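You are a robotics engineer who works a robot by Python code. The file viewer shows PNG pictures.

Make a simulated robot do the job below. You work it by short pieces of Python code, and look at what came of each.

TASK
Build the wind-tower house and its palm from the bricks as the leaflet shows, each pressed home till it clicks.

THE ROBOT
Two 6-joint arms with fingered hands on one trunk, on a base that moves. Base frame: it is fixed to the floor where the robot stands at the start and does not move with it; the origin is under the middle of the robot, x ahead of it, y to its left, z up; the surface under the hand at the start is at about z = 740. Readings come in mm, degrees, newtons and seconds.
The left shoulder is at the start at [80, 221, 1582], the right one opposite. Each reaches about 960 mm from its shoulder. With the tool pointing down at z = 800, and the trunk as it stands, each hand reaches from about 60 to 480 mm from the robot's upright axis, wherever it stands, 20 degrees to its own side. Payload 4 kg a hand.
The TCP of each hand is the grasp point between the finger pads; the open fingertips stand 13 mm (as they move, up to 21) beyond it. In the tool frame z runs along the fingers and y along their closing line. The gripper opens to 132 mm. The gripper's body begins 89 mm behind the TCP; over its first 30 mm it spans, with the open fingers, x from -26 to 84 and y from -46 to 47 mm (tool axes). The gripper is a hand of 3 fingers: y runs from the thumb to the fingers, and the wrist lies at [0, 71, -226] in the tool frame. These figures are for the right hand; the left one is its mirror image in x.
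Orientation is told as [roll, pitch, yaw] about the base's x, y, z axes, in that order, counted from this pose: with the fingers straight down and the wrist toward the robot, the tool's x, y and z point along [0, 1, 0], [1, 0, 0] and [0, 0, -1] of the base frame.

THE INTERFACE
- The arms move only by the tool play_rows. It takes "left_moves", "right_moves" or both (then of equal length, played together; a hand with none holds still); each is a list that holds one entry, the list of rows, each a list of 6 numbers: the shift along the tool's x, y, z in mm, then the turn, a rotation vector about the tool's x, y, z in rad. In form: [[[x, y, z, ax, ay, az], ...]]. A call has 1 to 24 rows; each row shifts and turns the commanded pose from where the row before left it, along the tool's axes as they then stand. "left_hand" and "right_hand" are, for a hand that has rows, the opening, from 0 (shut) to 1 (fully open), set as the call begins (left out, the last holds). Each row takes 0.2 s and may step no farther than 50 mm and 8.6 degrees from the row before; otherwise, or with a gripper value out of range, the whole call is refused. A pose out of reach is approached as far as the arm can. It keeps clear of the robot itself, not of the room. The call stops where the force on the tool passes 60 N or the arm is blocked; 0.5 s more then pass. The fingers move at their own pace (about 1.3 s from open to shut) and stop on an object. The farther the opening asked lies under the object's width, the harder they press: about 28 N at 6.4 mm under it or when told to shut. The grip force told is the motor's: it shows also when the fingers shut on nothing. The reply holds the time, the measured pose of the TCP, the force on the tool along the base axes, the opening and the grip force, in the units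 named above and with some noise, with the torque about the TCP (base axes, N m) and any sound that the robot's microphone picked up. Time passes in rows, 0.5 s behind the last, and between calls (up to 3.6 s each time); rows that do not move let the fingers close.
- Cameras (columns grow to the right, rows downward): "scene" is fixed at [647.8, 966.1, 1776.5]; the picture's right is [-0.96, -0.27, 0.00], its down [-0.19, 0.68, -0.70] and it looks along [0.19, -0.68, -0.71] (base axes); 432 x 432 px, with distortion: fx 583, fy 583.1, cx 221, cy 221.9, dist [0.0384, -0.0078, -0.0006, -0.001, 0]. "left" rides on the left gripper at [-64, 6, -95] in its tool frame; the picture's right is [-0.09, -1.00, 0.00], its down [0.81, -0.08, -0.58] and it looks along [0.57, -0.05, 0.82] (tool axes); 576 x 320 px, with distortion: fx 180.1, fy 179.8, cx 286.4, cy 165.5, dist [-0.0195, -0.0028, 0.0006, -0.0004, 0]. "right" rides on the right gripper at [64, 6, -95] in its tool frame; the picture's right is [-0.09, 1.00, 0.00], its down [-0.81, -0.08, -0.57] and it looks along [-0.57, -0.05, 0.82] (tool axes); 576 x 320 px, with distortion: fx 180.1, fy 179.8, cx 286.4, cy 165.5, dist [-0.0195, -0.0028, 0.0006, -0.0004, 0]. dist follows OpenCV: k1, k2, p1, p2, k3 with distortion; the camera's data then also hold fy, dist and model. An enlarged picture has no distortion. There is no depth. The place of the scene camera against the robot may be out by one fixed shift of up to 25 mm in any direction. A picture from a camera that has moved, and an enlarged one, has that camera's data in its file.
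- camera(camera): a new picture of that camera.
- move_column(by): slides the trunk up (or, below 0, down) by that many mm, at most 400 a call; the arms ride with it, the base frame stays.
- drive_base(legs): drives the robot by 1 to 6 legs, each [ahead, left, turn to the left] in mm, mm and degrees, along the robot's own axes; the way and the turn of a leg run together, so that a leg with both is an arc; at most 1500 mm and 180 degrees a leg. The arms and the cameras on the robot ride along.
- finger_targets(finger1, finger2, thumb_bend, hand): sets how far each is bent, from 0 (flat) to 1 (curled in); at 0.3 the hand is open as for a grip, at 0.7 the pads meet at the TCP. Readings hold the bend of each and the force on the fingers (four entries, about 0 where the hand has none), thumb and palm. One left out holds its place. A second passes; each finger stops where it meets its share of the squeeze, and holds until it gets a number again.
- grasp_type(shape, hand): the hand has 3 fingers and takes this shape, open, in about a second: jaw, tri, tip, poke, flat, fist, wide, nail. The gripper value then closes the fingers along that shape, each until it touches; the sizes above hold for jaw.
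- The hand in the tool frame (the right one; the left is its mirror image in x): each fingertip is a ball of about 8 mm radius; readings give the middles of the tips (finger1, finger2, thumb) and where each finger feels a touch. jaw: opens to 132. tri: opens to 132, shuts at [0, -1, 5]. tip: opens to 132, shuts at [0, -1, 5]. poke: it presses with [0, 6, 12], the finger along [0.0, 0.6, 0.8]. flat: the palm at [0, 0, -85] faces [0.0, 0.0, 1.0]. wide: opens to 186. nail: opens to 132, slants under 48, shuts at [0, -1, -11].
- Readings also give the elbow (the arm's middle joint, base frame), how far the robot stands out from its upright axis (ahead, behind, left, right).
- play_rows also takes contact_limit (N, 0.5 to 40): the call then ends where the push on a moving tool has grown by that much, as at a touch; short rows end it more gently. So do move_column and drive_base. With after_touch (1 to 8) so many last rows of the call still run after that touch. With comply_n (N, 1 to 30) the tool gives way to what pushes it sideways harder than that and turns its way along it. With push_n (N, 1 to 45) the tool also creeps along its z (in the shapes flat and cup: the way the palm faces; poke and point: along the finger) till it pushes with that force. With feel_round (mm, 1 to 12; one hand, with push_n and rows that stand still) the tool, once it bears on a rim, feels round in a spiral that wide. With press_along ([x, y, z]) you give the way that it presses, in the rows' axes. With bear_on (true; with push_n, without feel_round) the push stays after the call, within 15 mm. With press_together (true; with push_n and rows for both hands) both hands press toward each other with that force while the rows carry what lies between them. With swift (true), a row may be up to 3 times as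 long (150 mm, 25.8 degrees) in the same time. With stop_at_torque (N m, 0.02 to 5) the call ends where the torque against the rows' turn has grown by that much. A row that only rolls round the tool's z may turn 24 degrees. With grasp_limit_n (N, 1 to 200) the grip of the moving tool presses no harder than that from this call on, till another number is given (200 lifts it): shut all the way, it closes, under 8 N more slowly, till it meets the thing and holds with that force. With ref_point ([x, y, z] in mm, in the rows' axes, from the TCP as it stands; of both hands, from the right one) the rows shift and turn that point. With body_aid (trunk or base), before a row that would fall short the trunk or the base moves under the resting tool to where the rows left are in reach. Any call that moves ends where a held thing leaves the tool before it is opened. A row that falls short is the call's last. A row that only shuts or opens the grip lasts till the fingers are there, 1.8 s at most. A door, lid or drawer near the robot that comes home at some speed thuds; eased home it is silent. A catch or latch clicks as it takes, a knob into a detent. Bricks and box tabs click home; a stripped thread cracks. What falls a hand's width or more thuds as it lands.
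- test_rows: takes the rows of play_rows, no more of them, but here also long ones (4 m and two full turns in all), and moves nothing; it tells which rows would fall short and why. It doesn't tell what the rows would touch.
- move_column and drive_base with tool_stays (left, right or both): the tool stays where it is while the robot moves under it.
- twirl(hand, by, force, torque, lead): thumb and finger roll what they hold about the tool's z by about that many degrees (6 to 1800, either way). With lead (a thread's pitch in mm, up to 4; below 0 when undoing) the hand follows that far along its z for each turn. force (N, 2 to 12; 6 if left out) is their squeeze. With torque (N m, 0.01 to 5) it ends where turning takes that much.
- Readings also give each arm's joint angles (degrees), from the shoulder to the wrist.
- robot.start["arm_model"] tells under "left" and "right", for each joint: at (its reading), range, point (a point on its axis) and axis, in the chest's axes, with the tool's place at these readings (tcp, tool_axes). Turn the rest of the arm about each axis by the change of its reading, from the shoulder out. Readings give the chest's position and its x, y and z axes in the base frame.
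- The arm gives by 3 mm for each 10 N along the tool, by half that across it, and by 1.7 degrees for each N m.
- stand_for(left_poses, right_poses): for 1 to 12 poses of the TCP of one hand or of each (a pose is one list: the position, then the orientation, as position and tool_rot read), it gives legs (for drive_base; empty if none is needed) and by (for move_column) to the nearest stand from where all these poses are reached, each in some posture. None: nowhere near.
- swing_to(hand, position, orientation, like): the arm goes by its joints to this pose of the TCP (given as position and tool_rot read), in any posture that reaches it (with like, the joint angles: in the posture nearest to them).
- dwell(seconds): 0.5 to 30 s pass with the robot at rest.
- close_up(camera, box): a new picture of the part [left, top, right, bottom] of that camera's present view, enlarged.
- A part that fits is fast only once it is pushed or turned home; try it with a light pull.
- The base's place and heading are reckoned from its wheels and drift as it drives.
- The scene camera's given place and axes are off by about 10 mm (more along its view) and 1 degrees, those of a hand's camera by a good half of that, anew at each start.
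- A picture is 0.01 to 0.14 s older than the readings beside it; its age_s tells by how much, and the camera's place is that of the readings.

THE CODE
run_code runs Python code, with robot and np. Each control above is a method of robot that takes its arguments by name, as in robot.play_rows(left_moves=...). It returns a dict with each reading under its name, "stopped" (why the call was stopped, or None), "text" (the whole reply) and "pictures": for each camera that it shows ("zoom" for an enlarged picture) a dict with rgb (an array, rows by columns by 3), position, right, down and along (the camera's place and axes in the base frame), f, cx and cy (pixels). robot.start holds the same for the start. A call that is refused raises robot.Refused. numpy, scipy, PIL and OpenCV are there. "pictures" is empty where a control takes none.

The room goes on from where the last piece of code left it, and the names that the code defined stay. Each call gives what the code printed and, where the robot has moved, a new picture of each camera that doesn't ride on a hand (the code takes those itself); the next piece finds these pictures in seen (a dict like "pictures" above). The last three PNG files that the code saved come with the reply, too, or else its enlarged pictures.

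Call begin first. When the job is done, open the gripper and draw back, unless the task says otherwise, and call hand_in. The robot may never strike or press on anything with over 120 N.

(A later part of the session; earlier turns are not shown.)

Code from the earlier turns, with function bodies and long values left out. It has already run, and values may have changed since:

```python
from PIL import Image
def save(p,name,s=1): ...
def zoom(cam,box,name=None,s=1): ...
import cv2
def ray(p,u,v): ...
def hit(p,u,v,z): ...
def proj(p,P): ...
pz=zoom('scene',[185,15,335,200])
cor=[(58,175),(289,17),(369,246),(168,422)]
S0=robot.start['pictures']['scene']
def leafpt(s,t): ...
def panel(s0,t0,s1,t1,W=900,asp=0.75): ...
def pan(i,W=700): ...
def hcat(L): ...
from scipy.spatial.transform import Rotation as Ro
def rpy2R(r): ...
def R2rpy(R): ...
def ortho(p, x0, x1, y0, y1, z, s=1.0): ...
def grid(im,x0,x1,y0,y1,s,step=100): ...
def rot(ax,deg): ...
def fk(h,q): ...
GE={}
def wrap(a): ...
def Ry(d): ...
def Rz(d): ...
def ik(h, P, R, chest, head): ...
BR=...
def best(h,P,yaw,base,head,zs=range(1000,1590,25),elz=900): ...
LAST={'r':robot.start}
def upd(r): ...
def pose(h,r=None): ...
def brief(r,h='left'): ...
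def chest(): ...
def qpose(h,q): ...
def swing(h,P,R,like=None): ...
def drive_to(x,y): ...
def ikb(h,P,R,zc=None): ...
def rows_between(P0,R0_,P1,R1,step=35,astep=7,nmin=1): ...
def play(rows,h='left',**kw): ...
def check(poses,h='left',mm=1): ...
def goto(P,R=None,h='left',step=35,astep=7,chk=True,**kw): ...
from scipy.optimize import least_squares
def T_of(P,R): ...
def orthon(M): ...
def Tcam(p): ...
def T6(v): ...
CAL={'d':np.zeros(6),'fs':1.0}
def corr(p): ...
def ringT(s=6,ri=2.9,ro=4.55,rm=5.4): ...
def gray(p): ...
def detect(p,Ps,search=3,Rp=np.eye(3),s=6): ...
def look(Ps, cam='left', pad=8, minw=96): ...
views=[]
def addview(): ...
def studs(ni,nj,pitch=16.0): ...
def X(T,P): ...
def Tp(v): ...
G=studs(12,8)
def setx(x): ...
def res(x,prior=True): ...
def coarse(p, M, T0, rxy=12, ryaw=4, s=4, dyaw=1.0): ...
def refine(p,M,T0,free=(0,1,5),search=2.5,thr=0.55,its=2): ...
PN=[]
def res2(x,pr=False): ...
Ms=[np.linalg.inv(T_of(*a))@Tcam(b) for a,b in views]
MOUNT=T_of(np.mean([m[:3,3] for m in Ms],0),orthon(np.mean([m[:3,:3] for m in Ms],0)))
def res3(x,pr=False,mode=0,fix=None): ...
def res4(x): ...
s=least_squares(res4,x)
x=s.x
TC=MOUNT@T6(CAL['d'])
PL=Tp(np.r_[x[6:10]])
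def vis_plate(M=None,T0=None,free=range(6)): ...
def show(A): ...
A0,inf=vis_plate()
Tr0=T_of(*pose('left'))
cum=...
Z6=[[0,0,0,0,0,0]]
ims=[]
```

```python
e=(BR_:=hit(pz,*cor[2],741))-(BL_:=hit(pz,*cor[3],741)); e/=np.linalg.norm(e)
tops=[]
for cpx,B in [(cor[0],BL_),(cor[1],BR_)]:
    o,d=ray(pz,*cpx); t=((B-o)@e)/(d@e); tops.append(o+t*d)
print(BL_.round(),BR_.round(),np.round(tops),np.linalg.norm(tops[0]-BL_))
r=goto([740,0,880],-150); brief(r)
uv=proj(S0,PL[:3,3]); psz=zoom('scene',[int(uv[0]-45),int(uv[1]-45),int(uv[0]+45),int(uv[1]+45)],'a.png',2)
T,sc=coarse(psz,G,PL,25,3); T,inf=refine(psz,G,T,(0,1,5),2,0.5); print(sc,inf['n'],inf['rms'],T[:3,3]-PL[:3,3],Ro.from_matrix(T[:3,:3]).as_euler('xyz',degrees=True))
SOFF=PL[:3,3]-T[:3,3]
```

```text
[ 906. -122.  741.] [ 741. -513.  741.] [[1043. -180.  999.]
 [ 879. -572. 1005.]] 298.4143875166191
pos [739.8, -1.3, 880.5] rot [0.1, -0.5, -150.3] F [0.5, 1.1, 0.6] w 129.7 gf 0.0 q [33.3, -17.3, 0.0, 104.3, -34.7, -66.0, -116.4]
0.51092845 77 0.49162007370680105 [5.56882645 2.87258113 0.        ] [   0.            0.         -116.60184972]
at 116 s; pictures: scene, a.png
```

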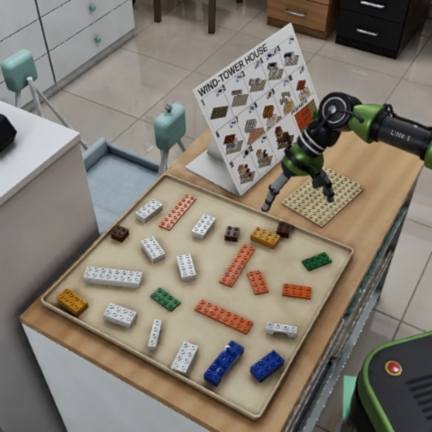

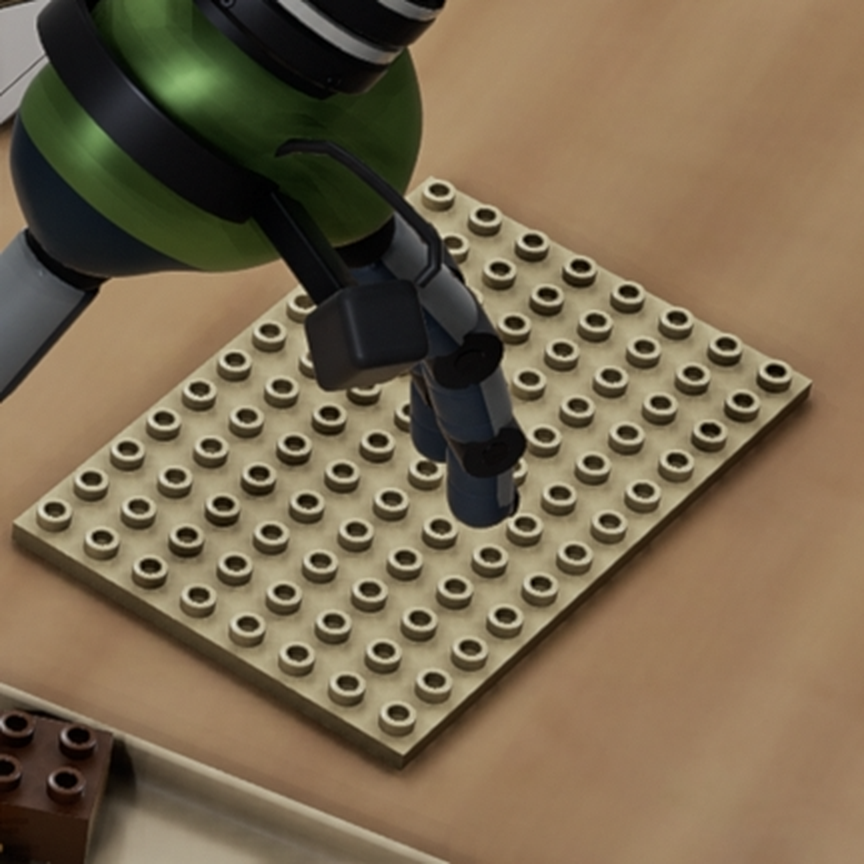

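```python
LF=np.array([BL_,BR_,tops[1],tops[0]])+SOFF
s_,t_=np.meshgrid(np.linspace(0,1,30),np.linspace(0,1,22)); LFP=(LF[0]+s_[...,None]*(LF[1]-LF[0])+t_[...,None]*(LF[3]-LF[0])).reshape(-1,3)
SPH=np.array([[0,70,0,22],[0,-70,0,22],[0,0,0,22],[0,65,-45,32],[0,-65,-45,28],[0,0,-110,62],[-68,4,-100,26],[0,35,-170,52],[0,71,-226,68]],float)
def leafclear(P,R,el):
    C=SPH[:,:3]@R.T+P; W=C[-1]; C=np.vstack([C,[W+(el-W)*t for t in (.25,.5,.75,1)]]); rr=np.r_[SPH[:,3],[55]*4]
    return (np.linalg.norm(C[:,None]-LFP[None],axis=2).min(1)-rr).min()
def shoulder():
    c,hd=chest(); return c+Rz(hd)@GE['left']['S']
def unw(P,yaw):
    d=np.array(P)-shoulder(); a=np.degrees(np.arctan2(d[1],d[0])); return a+wrap(yaw-a)
def marg(P,R,zc):
    c,hd=chest(); c=c.copy(); c[2]=zc; s=ik('left',P,R,c,hd)
    s=[t for t in s if t[0][5]<0]
    if not s: return -99
    q,m,el=s[0]
    return min(m,q[3]-18,(el[2]-880)/3,abs(q[5])-8)
ZC=np.arange(1060,1586,15.)
def bestz(poses):
    m=np.array([min(marg(P,R,z) for P,R in poses) for z in ZC]); k=(np.minimum(m,22)+ZC*1e-4).argmax(); return ZC[k],m[k]
def trunk(z):
    while abs(z-chest()[0][2])>8:
        d=float(np.clip(z-chest()[0][2],-400,min(400,LAST['r']['trunk travel left (down, up)'][1])))
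        if abs(d)<3: break
        r=upd(robot.move_column(by=d,tool_stays='left'))
        if r['stopped']: print('TRUNK STOP',r['stopped']); raise RuntimeError('trunk')
def plan(P1,yaw1,zs,zc1=None,via=None):
    P0,Ra=pose('left'); y0=unw(P0,R2rpy(Ra)[2]); P1=np.array(P1,float); y1=unw(P1,yaw1)
    way=[np.r_[P0,y0]]
    if P0[2]<zs-3: way.append(np.r_[P0[:2],zs,y0])
    for v in (via or []): way.append(np.array(v,float))
    if P1[2]<zs-3: way.append(np.r_[P1[:2],zs,y1])
    way.append(np.r_[P1,y1]); pts=[way[0]]
    for a,b in zip(way[:-1],way[1:]):
        nn=max(1,int(np.ceil(max(np.linalg.norm(b[:3]-a[:3])/25,abs(b[3]-a[3])/6))))
        pts+=[a+(b-a)*k/nn for k in range(1,nn+1)]
    Rs=[rpy2R([0,0,p[3]]) for p in pts]
    Mg=np.array([[marg(p[:3],R,z) for z in ZC] for p,R in zip(pts,Rs)])
    # least trunk moves, good margins
    N=len(pts); cost=np.where(Mg>=3,np.maximum(0,10-Mg)**2*0.02,1e6); cost[0]=np.where(Mg[0]>=-3,0,1e6)
    k0=np.abs(ZC-chest()[0][2]).argmin(); Tr=np.where(np.eye(len(ZC))>0,0,10+np.abs(ZC[:,None]-ZC[None])*0.01)
    D=Tr[k0]+cost[0]; bp=[]
    for i in range(1,N):
        A=D[:,None]+Tr+cost[i-1][None]*(Tr>0); bp.append(A.argmin(0)); D=A.min(0)+cost[i]
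    if zc1 is not None: D=D+Tr[np.abs(ZC-zc1).argmin()]
    k=D.argmin()
    if D[k]>=1e6: raise RuntimeError('no path: '+str([(p.round(0).tolist(),round(m.max())) for p,m in zip(pts,Mg) if m.max()<3][:4]))
    ks=[k]
    for b in bp[::-1][:-1]: ks.append(b[ks[-1]])
    ks=[None]+ks[::-1]
    c,hd=chest()
    for p,R,k in zip(pts[1:],Rs[1:],ks[1:]):
        el=ikb('left',p[:3],R,ZC[k])[2]; cl=leafclear(p[:3],R,el)
        if cl<15: raise RuntimeError('leaflet %s %.0f'%(p.round(0),cl))
    return pts,Rs,ks
def travel(P1,yaw1,zs=850,zc1=None,via=None):
    pts,Rs,ks=plan(P1,yaw1,zs,zc1,via); i=1
    while i<len(pts):
        j=i
        while j<len(pts) and ks[j]==ks[i] and j-i<22: j+=1
        trunk(ZC[ks[i]]); Pp,Rp=pose('left'); rows=[]
        for p,R in zip(pts[i:j],Rs[i:j]):
            rows+=rows_between(Pp,Rp,p[:3],R,40,8)[0]; Pp,Rp=p[:3],R
        for a in range(0,len(rows),24):
            r=play(rows[a:a+24])
            if r['stopped']: brief(r); raise RuntimeError('stopped')
        err=np.linalg.norm(pose('left')[0]-Pp)
        if err>8: brief(r); raise RuntimeError('fell short %.0f'%err)
        i=j
    if zc1 is not None: trunk(zc1)
    return LAST['r']
SV=[]
for P,yw in [([800,60,870],-110),([1030,40,870],-110),([1090,270,860],-100),([830,330,870],-85)]:
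    r=travel(P,yw,850); brief(r); print(r['chest position'])
    SV.append(corr(zoom('left',[110,0,470,200])))
Image.fromarray(np.vstack([np.hstack([SV[0]['rgb'],SV[1]['rgb']]),np.hstack([SV[2]['rgb'],SV[3]['rgb']])]).astype(np.uint8)).save('a.png')
```

```text
pos [802.1, 62.9, 868.6] rot [-0.2, 0.6, -109.9] F [0.1, -0.6, 0.0] w 129.7 gf 0.1 q [44.6, -4.7, 0.0, 90.8, -40.6, -83.4, -91.9]
[212.3, 31.5, 1531.4]
pos [1029.5, 40.1, 870.2] rot [0.2, -0.2, -109.9] F [0.2, 0.2, -0.3] w 129.7 gf 0.0 q [48.3, 37.4, 0.0, 34.9, -42.1, -70.2, -85.2]
[212.9, 30.9, 1511.6]
pos [1091.0, 268.9, 858.8] rot [0.1, -0.3, -100.2] F [0.1, -0.1, 0.0] w 129.7 gf 0.0 q [69.6, 50.0, 0.0, 33.8, -38.9, -71.8, -102.4]
[213.0, 32.5, 1374.5]
pos [829.1, 330.8, 870.7] rot [0.0, 0.3, -84.9] F [-0.7, -0.4, 0.3] w 129.7 gf 0.0 q [83.4, 9.5, 0.0, 101.3, -37.6, -93.9, -118.0]
[210.4, 31.7, 1373.4]
at 131 s; pictures: scene, a.png
```

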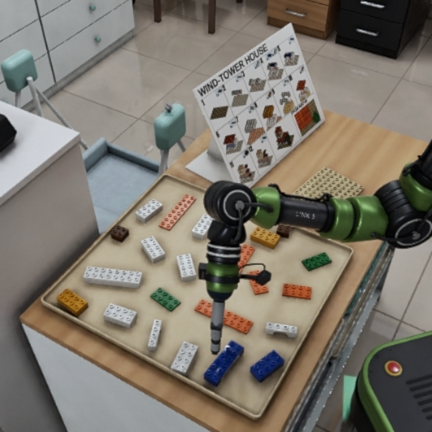

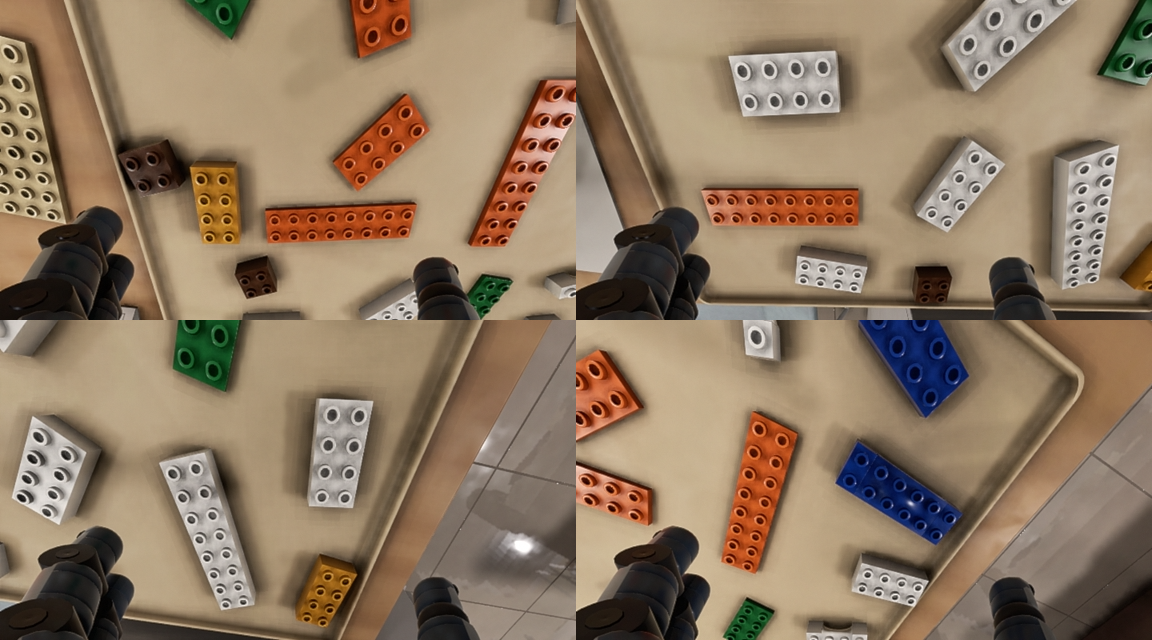

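```python
def spec(k):
    if k=='w8': return 8,2,19.2
    if k.startswith('o8'): return 8,2,6.4
    if k.startswith('o4') or k in('gA','gB'): return 4,2,6.4
    if k.startswith('br'): return 2,2,19.2
    if k.startswith('arch'): return 4,1,19.2
    if k=='barch': return 6,2,19.2
    return 4,2,19.2
FLOOR=743.0; SH=4.6
BT={}
S1=zoom('scene',[30,165,370,425])
for k,(x_,y_,a,n_) in BR.items():
    ni,nj,h=spec(k); M=studs(ni,nj); T0=Tp([x_-5-h*0.2,y_+h*0.5,FLOOR+h+SH,a]); BT[k]=T0; best_=None
    for p in SV:
        uv=proj(p,X(T0,M))
        if ((X(T0,M)-p['position'])@p['along']).min()<20 or not(uv.min()>-10 and uv[:,0].max()<586 and uv[:,1].max()<330): continue
        T,sc=coarse(p,M,T0,18,30 if ni==2 else 12,dyaw=2); T,inf=refine(p,M,T,(0,1,2,5),2.5,0.45)
        print(k,round(float(sc),2),inf['n'],round(inf['rms'],2),(T[:3,3]-T0[:3,3]).round(1),'floor',round(T[2,3]-h-SH,1),round(Ro.from_matrix(T[:3,:3]).as_euler('xyz',degrees=True)[2],1))
        if inf['n']>=len(M)*0.7 and inf['rms']<0.6 and (best_ is None or sc>best_): best_=sc; BT[k]=T
```

```text
ochreA 0.67 8 0.03 [  4.5 -10.8   2. ] floor 745.0 -22.6
w8 0.52 16 0.03 [ 4.8 -7.   3.1] floor 746.1 7.0
w8 0.58 16 0.04 [ 5.6 -7.3  1.8] floor 744.8 6.8
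brA 0.6 4 0.06 [ 0.3 -6.2  3.4] floor 746.4 -13.6
brA 0.05 0 9 [-16.1  12.5   0. ] floor 743.0 -28.0
wA 0.62 8 0.03 [-1.5 -0.1  3. ] floor 746.0 64.6
wB 0.74 8 0.03 [  6.1 -10.4   1.7] floor 744.7 -6.8
wC 0.66 8 0.03 [ 0.9 -5.1  3.1] floor 746.1 -43.8
wC 0.61 8 0.06 [ 1.3 -4.9  2.3] floor 745.3 -44.0
o8A 0.55 16 0.05 [-2.  -2.6  2.8] floor 745.8 75.6
archA 0.11 0 9 [ 5.6 -7.4  0. ] floor 743.0 -82.0
gA 0.17 3 0.06 [ 6.8 -7.   3.8] floor 746.8 -25.4
gA 0.5 6 0.03 [ 7.9 -5.1  3.1] floor 746.1 -25.2
wD 0.21 1 9 [0.8 9.7 0. ] floor 743.0 -60.0
wD 0.03 0 9 [19.3 -2.8  0. ] floor 743.0 -60.0
wE 0.7 8 0.02 [ 0.9 -2.2  2.9] floor 745.9 78.0
wF 0.63 8 0.03 [10.7 -2.1  3.1] floor 746.1 83.4
o8B 0.63 16 0.03 [ 8.4 -4.5  2.8] floor 745.8 -14.3
o8C 0.53 16 0.03 [ 5.2 -1.8  2.8] floor 745.8 77.8
brB 0.36 4 0.07 [ 4.5 -1.2  1.6] floor 744.6 2.9
barch 0.42 12 0.11 [13.3 -5.4  2.8] floor 745.8 69.2
o4A 0.69 8 0.03 [ 6.8 -1.9  2.7] floor 745.7 -59.6
ochreB 0.65 8 0.02 [6.5 3.4 2.8] floor 745.8 -15.8
brC 0.42 4 0.05 [5.5 1.8 2.2] floor 745.2 -1.1
at 131 s; pictures: 189_zoom.png
```

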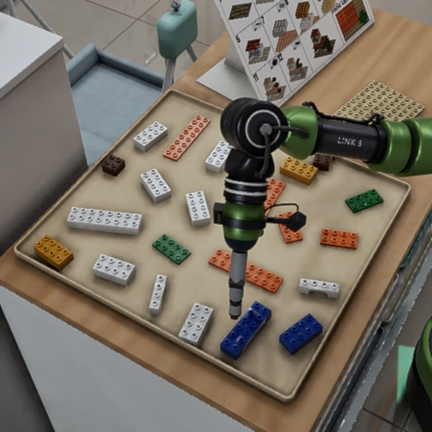

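```python
FLOOR=745.6
for k in BT: BT[k][2,3]=FLOOR+spec(k)[2]+SH
def yawof(T): return np.degrees(np.arctan2(T[1,0],T[0,0]))
def tool_of(pc): return Tcam(pc)@np.linalg.inv(TC)
def overlay(pc,items,s=2):
    im=cv2.resize(np.asarray(pc['rgb']).astype(np.uint8),None,fx=s,fy=s,interpolation=cv2.INTER_CUBIC)
    an=np.linspace(0,2*np.pi,24); ci=np.stack([np.cos(an),np.sin(an),0*an],-1)*2.9
    for T,M,col in items:
        for m in M:
            uv=(proj(pc,X(T,m+ci))+0.5)*s-0.5
            if np.abs(uv).max()<5000: cv2.polylines(im,[np.round(uv*16).astype(np.int32)],True,col,1,cv2.LINE_AA,4)
    return im
def rel(D,step=20,astep=5,**kw):
    rows,_=rows_between(np.zeros(3),np.eye(3),D[:3,3],D[:3,:3],step,astep)
    return play(rows,**kw)
def down(d,n=1,**kw): return play([[0,0,d/n,0,0,0]]*n,**kw)
def see_brick(k,rxy=6,ryaw=4,free=(0,1,2,5)):
    ni,nj,h=spec(k); M=studs(ni,nj); pc=corr(look(X(BT[k],M),pad=22))
    T,sc=coarse(pc,M,BT[k],rxy,ryaw); T,inf=refine(pc,M,T,free,2,0.4); inf['sc']=sc
    return T,pc,inf
def gpose(k,T,yaw_near,zg,off=(0,0)):
    # tool pose for a grasp: TCP zg over the brick's bottom
    ni,nj,h=spec(k); a=yawof(T); yw=a+90*np.round(wrap(yaw_near-a)/90)
    P=X(T,[off[0],off[1],0]); P[2]=T[2,3]-h-SH+zg
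    return T_of(P,rpy2R([0,0,yw]))
def hover(k,yaw,zg,opening,off=(0,0),rxy=8,ryaw=6,dz=35,zs=850):
    Tg=gpose(k,BT[k],yaw,zg,off); P=Tg[:3,3]; R=Tg[:3,:3]
    zc,m=bestz([(P,R),(P+[0,0,dz],R),(P+[0,0,dz+25],R)]); print('trunk',zc,'margin',round(m))
    travel(P+[0,0,dz],R2rpy(R)[2],zs,zc)
    play(Z6*4,hand=opening)
    T,pc,inf=see_brick(k,rxy,ryaw)
    print('brick',(T[:3,3]-BT[k][:3,3]).round(1),round(yawof(T),1),'n',inf['n'],'rms',round(inf['rms'],2),'sc',round(float(inf['sc']),2))
    Image.fromarray(overlay(pc,[(T,studs(*spec(k)[:2]),(255,0,0))],1)).save('a.png')
    return T,pc,inf
T,pc,inf=hover('w8',-83,19.5,46/132); BT['w8']=T
brief(LAST['r'])
save(robot.camera(camera='left')['pictures']['left'],'b.png',1.5)
```

```text
trunk 1165.0 margin 14
brick [ 0.4  0.1 -0.8] 6.8 n 16 rms 0.09 sc 0.7
pos [1110.3, 215.8, 800.8] rot [0.0, 0.1, -83.4] F [-0.2, -0.8, -0.1] w 45.1 gf 0.0 q [64.3, 57.4, 0.0, 44.3, -40.8, -99.6, -96.8]
at 141 s; pictures: scene, a.png, b.png
```

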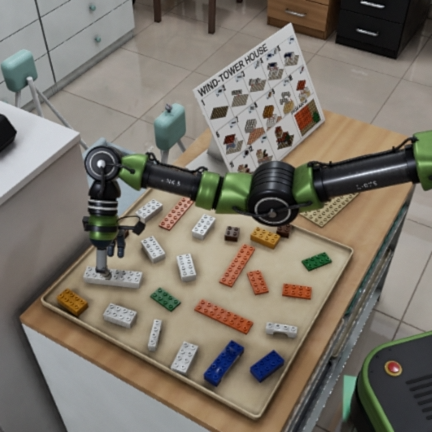

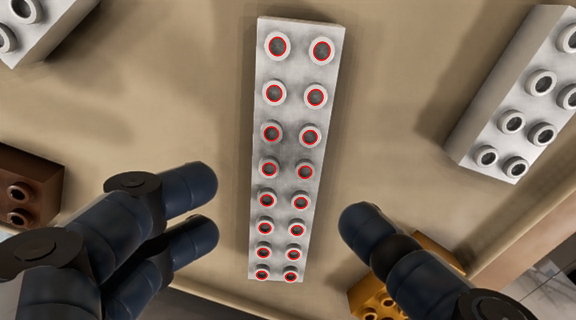

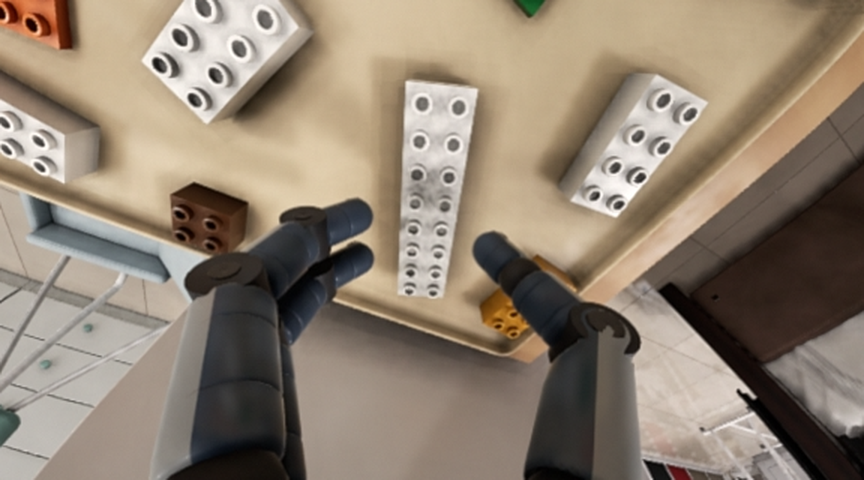

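```python
def sounds(r):
    return [l for l in r['text'].split('\n') if not l.startswith(('left_','right_','trunk','robot x','stands','chest','time_s'))]
def approach(k,T,pc,yaw,zg,off=(0,0),dz=10):
    D=np.linalg.inv(tool_of(pc))@gpose(k,T,yaw,zg+dz,off); rel(D,step=10)
    T,pc,inf=see_brick(k,4,2); D=np.linalg.inv(tool_of(pc))@gpose(k,T,yaw,zg,off)
    print('to go',D[:3,3].round(1),np.degrees(Ro.from_matrix(D[:3,:3]).as_rotvec()).round(1),'n',inf['n'],'rms',round(inf['rms'],2))
    assert np.abs(D[:2,3]).max()<3.5 and inf['n']>=3
    r=rel(D,step=4,contact_limit=5)
    if r['stopped']: print('touch:',r['stopped'])
    BT[k]=T
    T,pc,inf=see_brick(k,3,2); A=np.linalg.inv(tool_of(pc))@T
    print('brick in tool',A[:3,3].round(1),'F',r['left_wrist_force'])
    return A
HELD={}
def see_held(k,A0,rxy=4,ryaw=3,free=range(6),thr=0.4):
    ni,nj,h=spec(k); M=studs(ni,nj); Tt=T_of(*pose('left')); pc=corr(look(X(Tt@A0,M),pad=16)); Tt=tool_of(pc)
    T,sc=coarse(pc,M,Tt@A0,rxy,ryaw); T,inf=refine(pc,M,T,free,2,thr,3)
    A=np.linalg.inv(Tt)@T; up=A[:3,2]
    print('held at',A[:3,3].round(2),'tilt',np.degrees(np.arcsin(up[:2])).round(2),'turn',round((yawof(A)+45)%90-45,2),'n',inf['n'],'rms',round(inf['rms'],2))
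    Image.fromarray(overlay(pc,[(T,M,(255,0,0))],1)).save('a.png')
    return A
A=approach('w8',T,pc,-83,19.5)
r=play(Z6*6,hand=0.0); brief(r); print(r['left_fingertips'],r['left_finger forces'],sounds(r))
A=see_held('w8',A)
r=down(-32,4); brief(r)
A=see_held('w8',A); HELD['w8']=A
```

```text
to go [-0.3  1.1  9.4] [-0.2  0.1 -0.2] n 16 rms 0.1
brick in tool [-0.   0.6 -4.5] F [0.0, 0.3, 0.4]
pos [1112.4, 216.3, 776.0] rot [0.8, -0.3, -83.0] F [-0.3, -3.7, 11.3] w 13.3 gf 10.0 q [64.6, 57.7, 0.0, 39.2, -39.8, -95.6, -93.1]
[[-12.1, 9.1, 6.3], [11.4, 9.4, 6.0], [-0.3, -22.8, 3.9]] [0.3, 0.3, 0.0, 0.0, 0.3, 0.1] ["left joints allow a turn about the tool's z of: [70.0, -10.0]"]
held at [ 0.11 -8.6   6.31] tilt [0.53 0.23] turn -0.19 n 15 rms 0.14
pos [1111.0, 218.1, 773.3] rot [0.2, -0.3, -83.0] F [-0.3, -0.6, -0.4] w 0.0 gf 1.6 q [64.6, 57.3, 0.0, 40.1, -39.9, -96.1, -93.7] STOP: stopped in row 3 (left hand): the held thing left the tool; the commanded pose is now the measured one
held at [ 3.12 -6.36  6.34] tilt [0.53 0.23] turn -3.19 n 0 rms 9
at 147 s; pictures: scene, a.png
```

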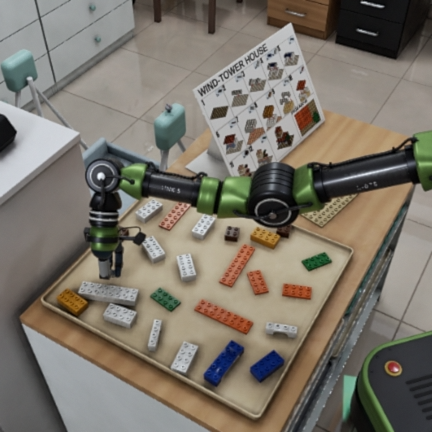

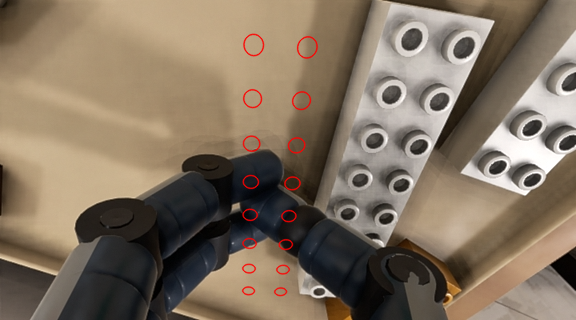

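```python
r=down(-30,3); r=play(Z6*5,hand=32/132); brief(r)
def tipover(pc,r,s=2):
    im=cv2.resize(np.asarray(pc['rgb']).astype(np.uint8),None,fx=s,fy=s,interpolation=cv2.INTER_CUBIC); Tt=tool_of(pc)
    for t in r['left_fingertips']:
        P=X(Tt,t); v=P-pc['position']; v/=np.linalg.norm(v); a=np.cross(v,[0,0,1.]); a/=np.linalg.norm(a); b=np.cross(v,a); an=np.linspace(0,2*np.pi,40)
        uv=(proj(pc,P+8*(np.cos(an)[:,None]*a+np.sin(an)[:,None]*b))+0.5)*s-0.5
        cv2.polylines(im,[np.round(uv*16).astype(np.int32)],True,(255,255,0),1,cv2.LINE_AA,4)
    return im
pc=corr(zoom('left',[180,110,400,232])); print(r['left_fingertips'])
Image.fromarray(tipover(pc,r)).save('a.png')
save(robot.camera(camera='left')['pictures']['left'],'b.png',1.5)
```

```text
pos [1111.1, 217.2, 802.6] rot [0.2, -0.3, -83.0] F [0.4, 0.6, -0.6] w 32.0 gf 0.0 q [64.6, 57.6, 0.0, 44.4, -40.3, -99.7, -96.7]
[[-11.6, 23.9, 4.8], [12.0, 23.7, 5.1], [0.0, -25.4, 4.4]]
at 151 s; pictures: scene, a.png, b.png
```

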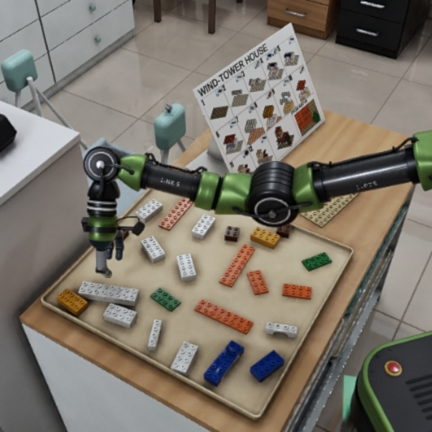

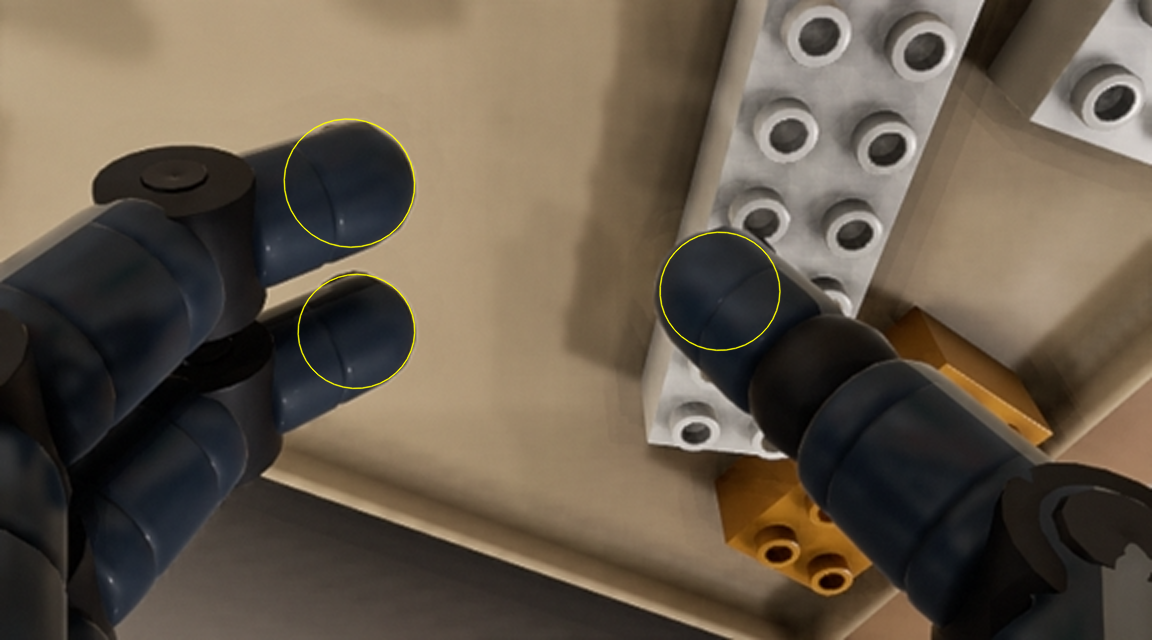

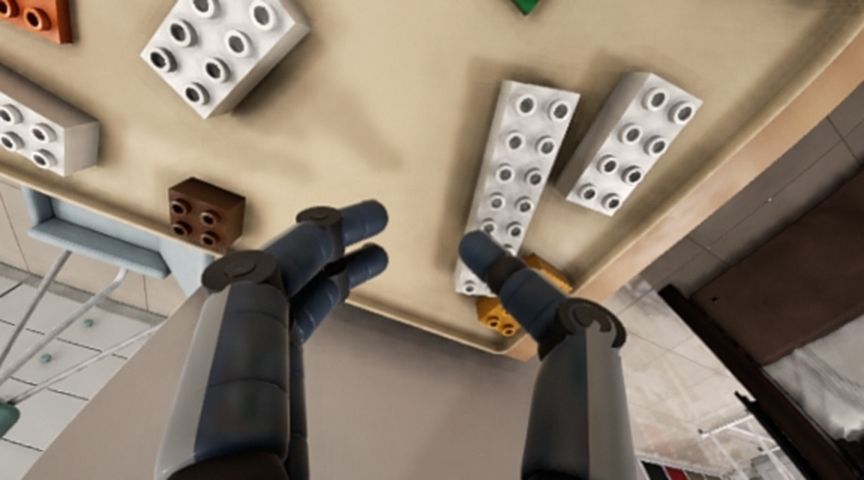

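```python
BT['w8']=BT['w8']@T_of([3,38,0],Rz(-3))
r=play(Z6*4,hand=60/132)
T,pc,inf=see_brick('w8',14,10); print(T[:3,3].round(1),yawof(T),inf['n'],inf['rms']); assert inf['n']>=12
BT['w8']=T
T,pc,inf=hover('w8',-83,17,44/132,zs=790); BT['w8']=T
save(robot.camera(camera='left')['pictures']['left'],'b.png',1.5)
```

```text
[1104.4  263.7  770.1] 4.515942094778329 14 0.14654682739704336
trunk 1180.0 margin 17
brick [-0.5 -0.7 -0.8] 4.5 n 16 rms 0.09 sc 0.71
at 155 s; pictures: scene, a.png, b.png
```

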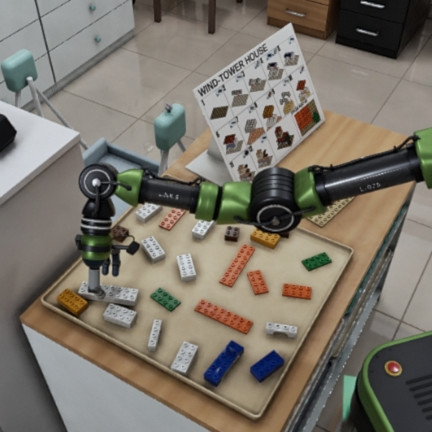

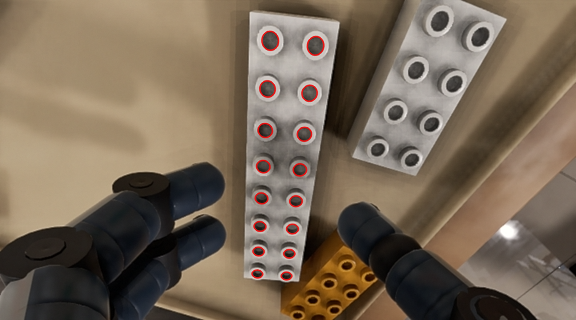

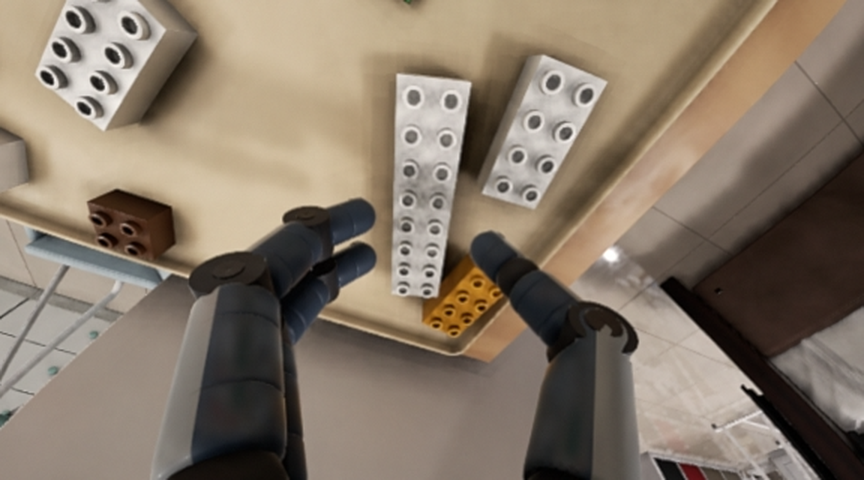

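```python
def fin(r): print('w',r['left_grip_width'],'gf',r['left_gripper_force'],'z',r['left_position'][2],'F',r.get('left_mean force',r['left_wrist_force']),'tips',r['left_fingertips'],'ff',r['left_finger forces'],r['stopped'] or '',[s for s in sounds(r) if 'joints allow' not in s] or '')
A=approach('w8',T,pc,-83,17,off=(4,0))
r=play(Z6*2,hand=0.0,grasp_limit_n=5); fin(r)
for i in range(2):
    r=upd(robot.dwell(seconds=0.7)); fin(r)
A=see_held('w8',A)
pc=corr(zoom('left',[180,110,400,232])); Image.fromarray(tipover(pc,r)).save('b.png')
```

```text
to go [ 0.5 -0.3 10.8] [ 0.1  0.  -0. ] n 16 rms 0.11
brick in tool [-5.  -0.1 -7.3] F [-0.3, 0.8, 0.4]
w 21.6 gf 4.8 z 767.8 F [-0.37, -1.21, 4.72] tips [[-11.6, 17.7, 4.5], [12.1, 16.6, 6.2], [-0.4, -22.4, 3.2]] ff [0.8, 0.8, 0.0, 0.0, 1.8, 0.0]  
w 21.1 gf 5.4 z 767.5 F [-0.82, -1.96, 10.29] tips [[-11.8, 18.3, 6.8], [11.0, 18.0, 4.6], [0.0, -21.3, 3.9]] ff [1.4, 1.5, 0.0, 0.0, 2.9, 0.1]  
w 21.1 gf 4.4 z 768.2 F [-1.17, -2.29, 11.65] tips [[-11.8, 18.3, 6.8], [11.0, 18.0, 4.6], [0.0, -21.3, 3.9]] ff [1.3, 1.4, 0.1, 0.0, 2.8, 0.0]  
held at [-4.38 -1.51 -1.48] tilt [-0.1  -0.31] turn -0.09 n 16 rms 0.11
at 161 s; pictures: scene, a.png, b.png
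```

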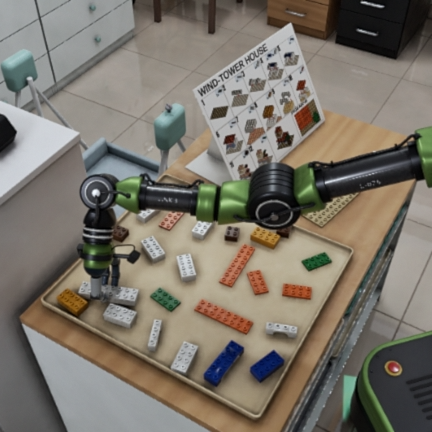

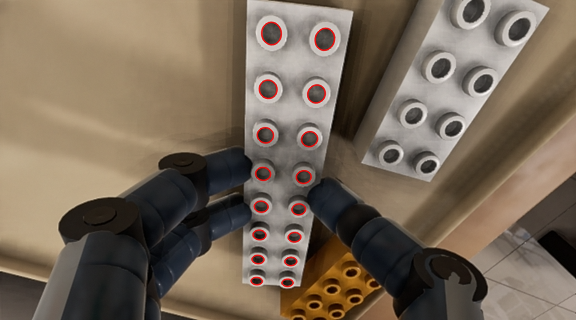

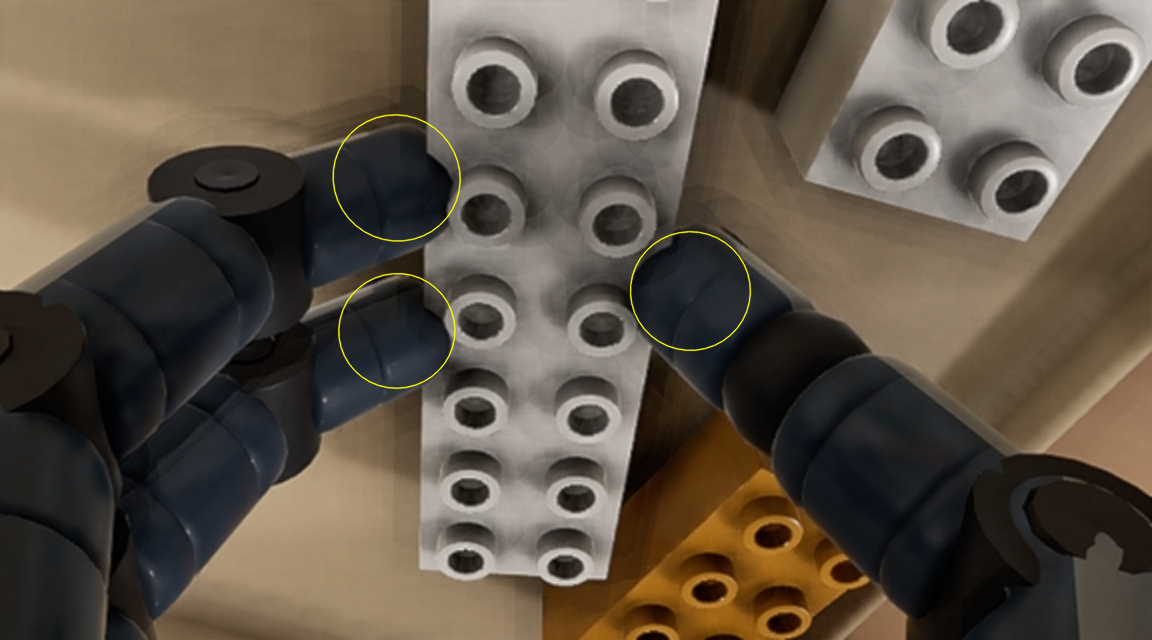

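```python
for i in range(4):
    r=play([[0,0,-2.5,0,0,0]]+Z6*3); fin(r); A=see_held('w8',A)
pc=corr(zoom('left',[180,110,400,232])); Image.fromarray(tipover(pc,r)).save('b.png')
uv=proj(S0,pose('left')[0]); zoom('scene',[int(uv[0]-36),int(uv[1]-40),int(uv[0]+36),int(uv[1]+32)],'c.png',2);
```

```text
w 19.1 gf 4.6 z 774.6 F [-2.16, -2.61, 14.09] tips [[-11.9, 14.8, 4.7], [12.7, 15.3, 4.0], [0.4, -16.4, 2.8]] ff [0.4, 1.5, 0.0, 0.0, 1.7, 0.0]  
held at [-2.83 -2.36  5.63] tilt [-0.03 -0.65] turn 0.37 n 15 rms 0.18
w 18.9 gf 5.2 z 776.0 F [-3.09, -1.77, 16.68] tips [[-11.9, 14.8, 4.7], [12.7, 15.3, 4.0], [0.4, -16.4, 2.8]] ff [0.3, 1.2, 0.0, 0.1, 1.7, 0.0]  
held at [-2.54 -2.72  6.02] tilt [-0.1  -0.61] turn -0.1 n 15 rms 0.19
w 18.7 gf 4.9 z 776.1 F [-2.8, -1.63, 13.54] tips [[-11.9, 14.8, 4.7], [11.9, 13.3, 4.6], [0.4, -16.4, 2.8]] ff [0.3, 1.2, 0.0, 0.0, 1.6, 0.1]  
held at [-2.47 -3.05  6.68] tilt [-0.2  -0.68] turn -0.3 n 15 rms 0.19
w 16.8 gf 4.9 z 775.6 F [-1.96, -0.94, 9.35] tips [[-11.5, 13.7, 4.7], [12.7, 12.3, 3.8], [-0.1, -13.3, 1.5]] ff [0.2, 0.6, 0.0, 0.0, 1.6, 0.0]  
held at [-2.01 -5.12  6.2 ] tilt [-0.6  -0.33] turn -0.32 n 15 rms 0.17
at 165 s; pictures: scene, a.png, b.png, c.png
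```

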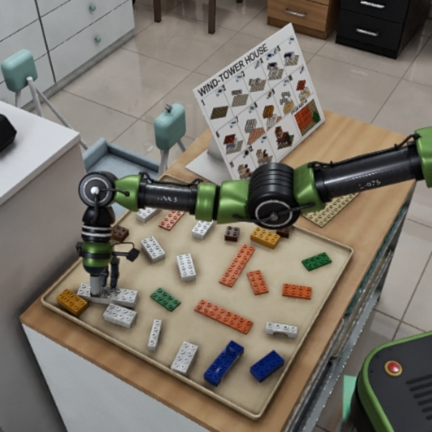

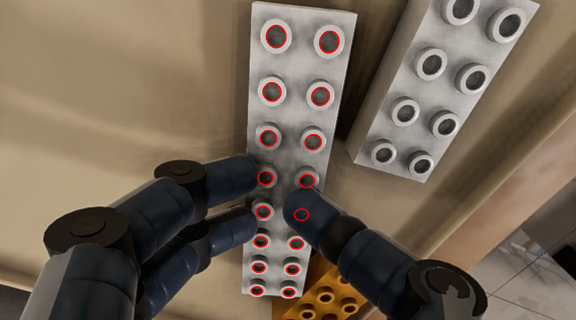

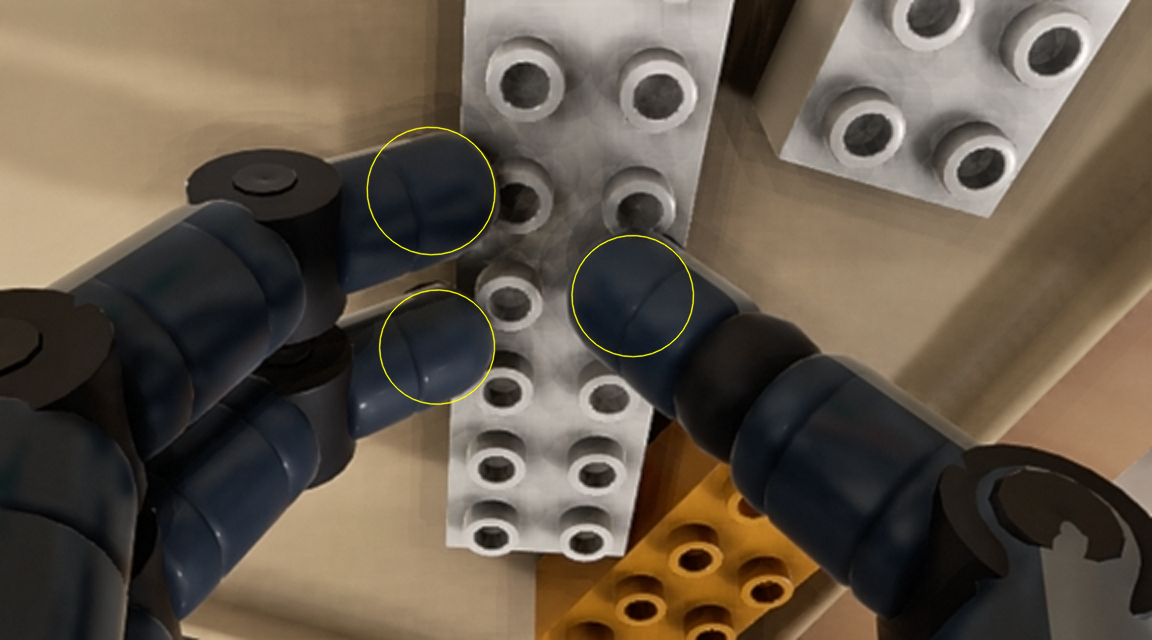

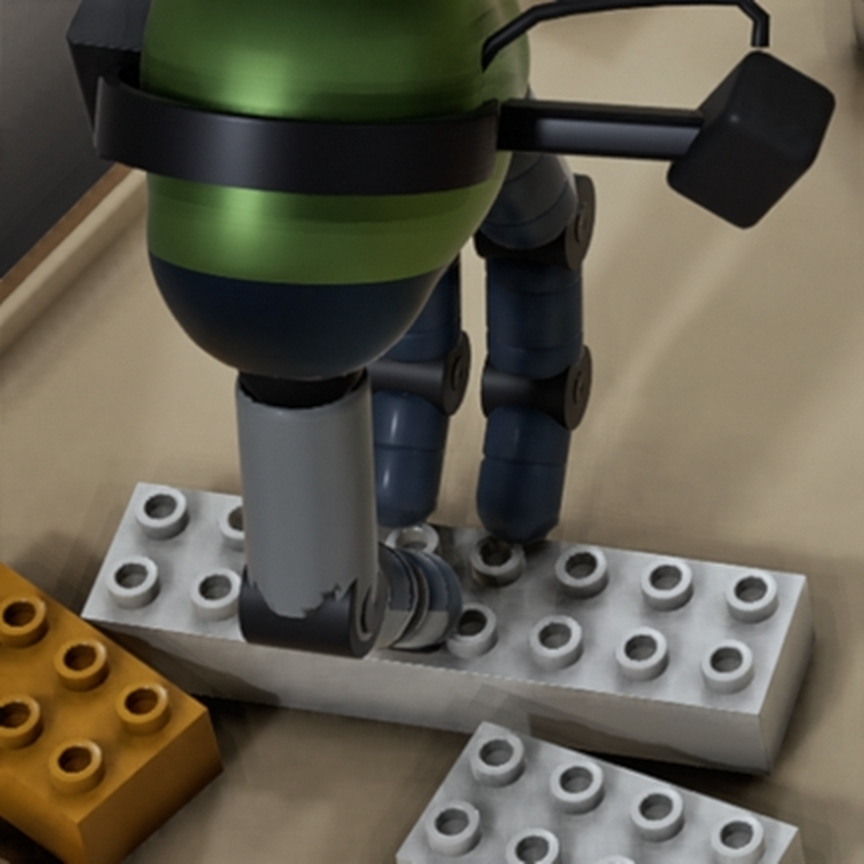

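```python
r=play([[0,0,-3,0,0,0]]*2+Z6*2,hand=44/132); fin(r)
r=down(-8,1)
T,pc,inf=see_brick('w8',10,6); BT['w8']=T
A=approach('w8',T,pc,-83,17,off=(4,0))
r=down(8,8,contact_limit=3); fin(r)
T,pc,inf=see_brick('w8',3,2); A=np.linalg.inv(tool_of(pc))@T; print('floor in tool z',A[2,3]+23.8,A[:3,3])
r=play([[0,0,-1.5,0,0,0]]+Z6*2); fin(r)
A=see_held('w8',A)
for w in [34,30.5,27]:
    r=play(Z6*5,hand=w/132); print(w); fin(r); A=see_held('w8',A)
pc=corr(zoom('left',[180,110,400,232])); Image.fromarray(tipover(pc,r)).save('b.png')
```

```text
w 43.8 gf 0.0 z 778.1 F [-0.18, 0.1, 0.03] tips [[-11.7, 29.2, 6.1], [11.8, 29.5, 5.1], [0.0, -30.6, 4.5]] ff [0.1, 0.0, 0.0, 0.0, 0.0, 0.1]  
to go [ 0.5 -0.1 10. ] [ 0.1  0.2 -0. ] n 16 rms 0.1
brick in tool [-4.1 -0.7 -6.9] F [-0.3, 0.2, -0.3]
w 45.7 gf 0.1 z 758.6 F [0.2, -0.8, 5.7] tips [[-10.7, 31.2, 5.2], [11.8, 29.5, 5.1], [0.0, -30.6, 4.5]] ff [0.0, 0.0, 0.0, 0.0, 0.0, 0.0]  
floor in tool z 13.63263006405025 [ -4.16328736  -0.4974474  -10.16736994]
w 45.7 gf 0.1 z 758.7 F [-0.41, -0.66, 7.63] tips [[-11.7, 30.0, 5.6], [11.8, 29.5, 5.1], [0.0, -30.6, 4.5]] ff [0.0, 0.1, 0.0, 0.1, 0.0, 0.0]  
held at [ -3.95  -0.21 -10.08] tilt [0.24 0.15] turn -0.05 n 16 rms 0.09
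34
w 31.9 gf 2.0 z 759.3 F [-0.67, -0.48, 6.84] tips [[-12.1, 23.4, 5.1], [11.9, 22.7, 4.7], [0.4, -24.5, 4.9]] ff [0.5, 0.5, 0.0, 0.0, 0.4, 0.0]  
held at [ -2.6   -0.14 -10.23] tilt [ 0.22 -0.17] turn -0.02 n 16 rms 0.11
30.5
w 30.3 gf 1.3 z 759.7 F [-0.81, -0.38, 8.2] tips [[-11.8, 21.1, 4.7], [12.3, 22.5, 5.1], [0.4, -24.5, 4.9]] ff [0.0, 0.0, 0.1, 0.1, 0.0, 0.0]  
held at [-1.87 -0.85 -9.95] tilt [ 0.25 -0.51] turn -0.05 n 16 rms 0.11
27
w 29.1 gf 4.9 z 761.1 F [-1.07, -0.29, 9.65] tips [[-12.8, 21.3, 5.1], [11.7, 21.0, 4.2], [-0.8, -21.6, 2.4]] ff [0.2, 0.1, 0.0, 0.0, 0.5, 0.0]  
held at [-1.56 -0.08 -9.04] tilt [ 0.31 -0.26] turn 0.05 n 16 rms 0.12
at 175 s; pictures: scene, a.png, b.png
```

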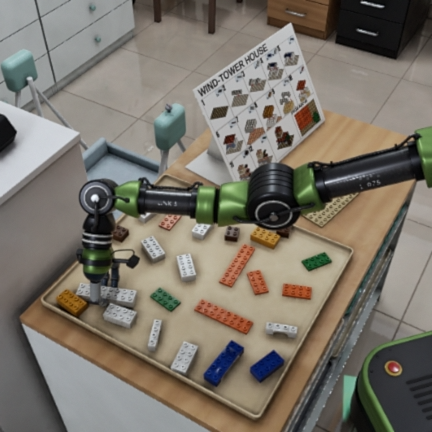

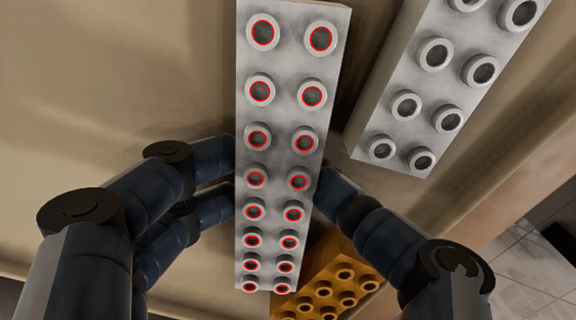

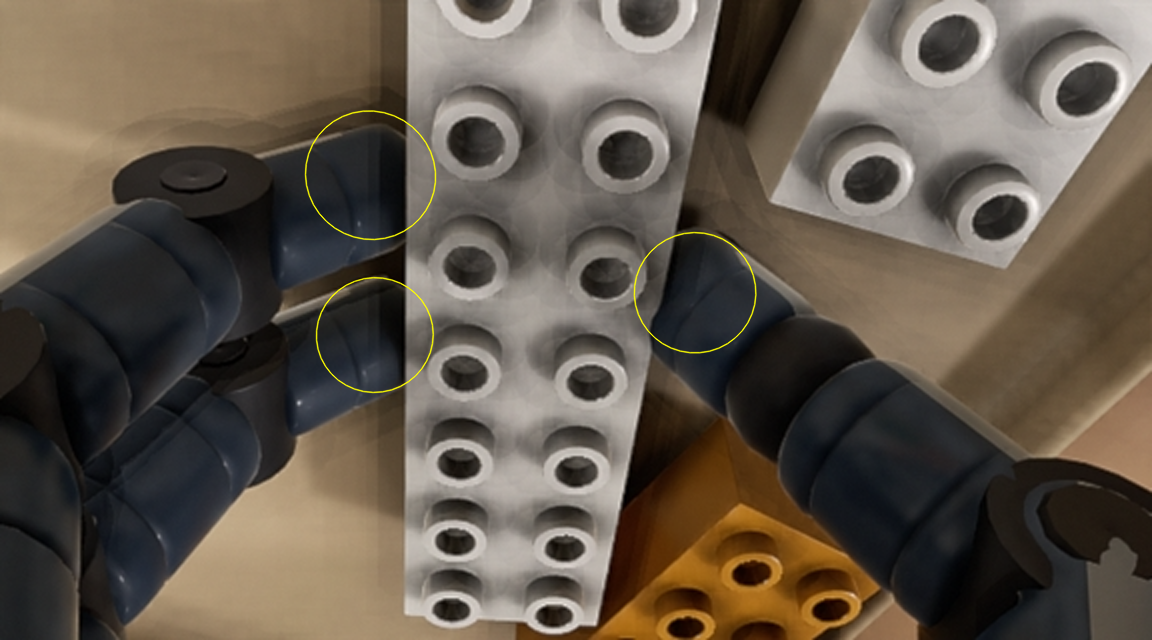

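```python
for i in range(4):
    r=play([[0,0,-3,0,0,0]]+Z6*3); fin(r); A=see_held('w8',A)
pc=corr(zoom('left',[180,110,400,232])); Image.fromarray(tipover(pc,r)).save('b.png')
uv=proj(S0,pose('left')[0]); zoom('scene',[int(uv[0]-36),int(uv[1]-40),int(uv[0]+36),int(uv[1]+32)],'c.png',1.5);
```

```text
w 29.0 gf 5.2 z 761.2 F [-0.84, -1.15, 8.18] tips [[-11.6, 21.9, 4.9], [11.7, 21.0, 4.2], [-0.8, -21.6, 2.4]] ff [0.2, 0.2, 0.0, 0.0, 0.3, 0.1]  
held at [-1.21  0.   -7.84] tilt [ 0.24 -0.16] turn 0.01 n 16 rms 0.11
w 28.9 gf 5.2 z 763.7 F [-0.68, -0.78, 7.88] tips [[-11.6, 21.9, 4.9], [11.7, 21.0, 4.2], [-0.8, -21.6, 2.4]] ff [0.2, 0.2, 0.1, 0.0, 0.4, 0.0]  
held at [-1.08 -0.17 -5.  ] tilt [ 0.18 -0.08] turn -0.07 n 16 rms 0.13
w 27.7 gf 4.9 z 772.3 F [-1.66, -1.3, 12.38] tips [[-12.0, 19.7, 4.1], [12.8, 18.9, 4.3], [1.0, -18.7, 1.9]] ff [0.1, 0.1, 0.1, 0.0, 0.2, 0.0]  
held at [-0.76 -0.81  0.92] tilt [-6.4  -0.72] turn -0.29 n 9 rms 1.01
w 27.2 gf 0.9 z 772.0 F [-1.45, -0.91, 11.39] tips [[-11.4, 22.6, 5.1], [11.9, 22.0, 5.2], [0.3, -22.0, 4.7]] ff [0.1, 0.1, 0.1, 0.0, 0.2, 0.1]  
held at [-1.74 -0.25  2.79] tilt [ 0.27 -0.22] turn -0.11 n 16 rms 0.13
at 180 s; pictures: scene, a.png, b.png, c.png
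```

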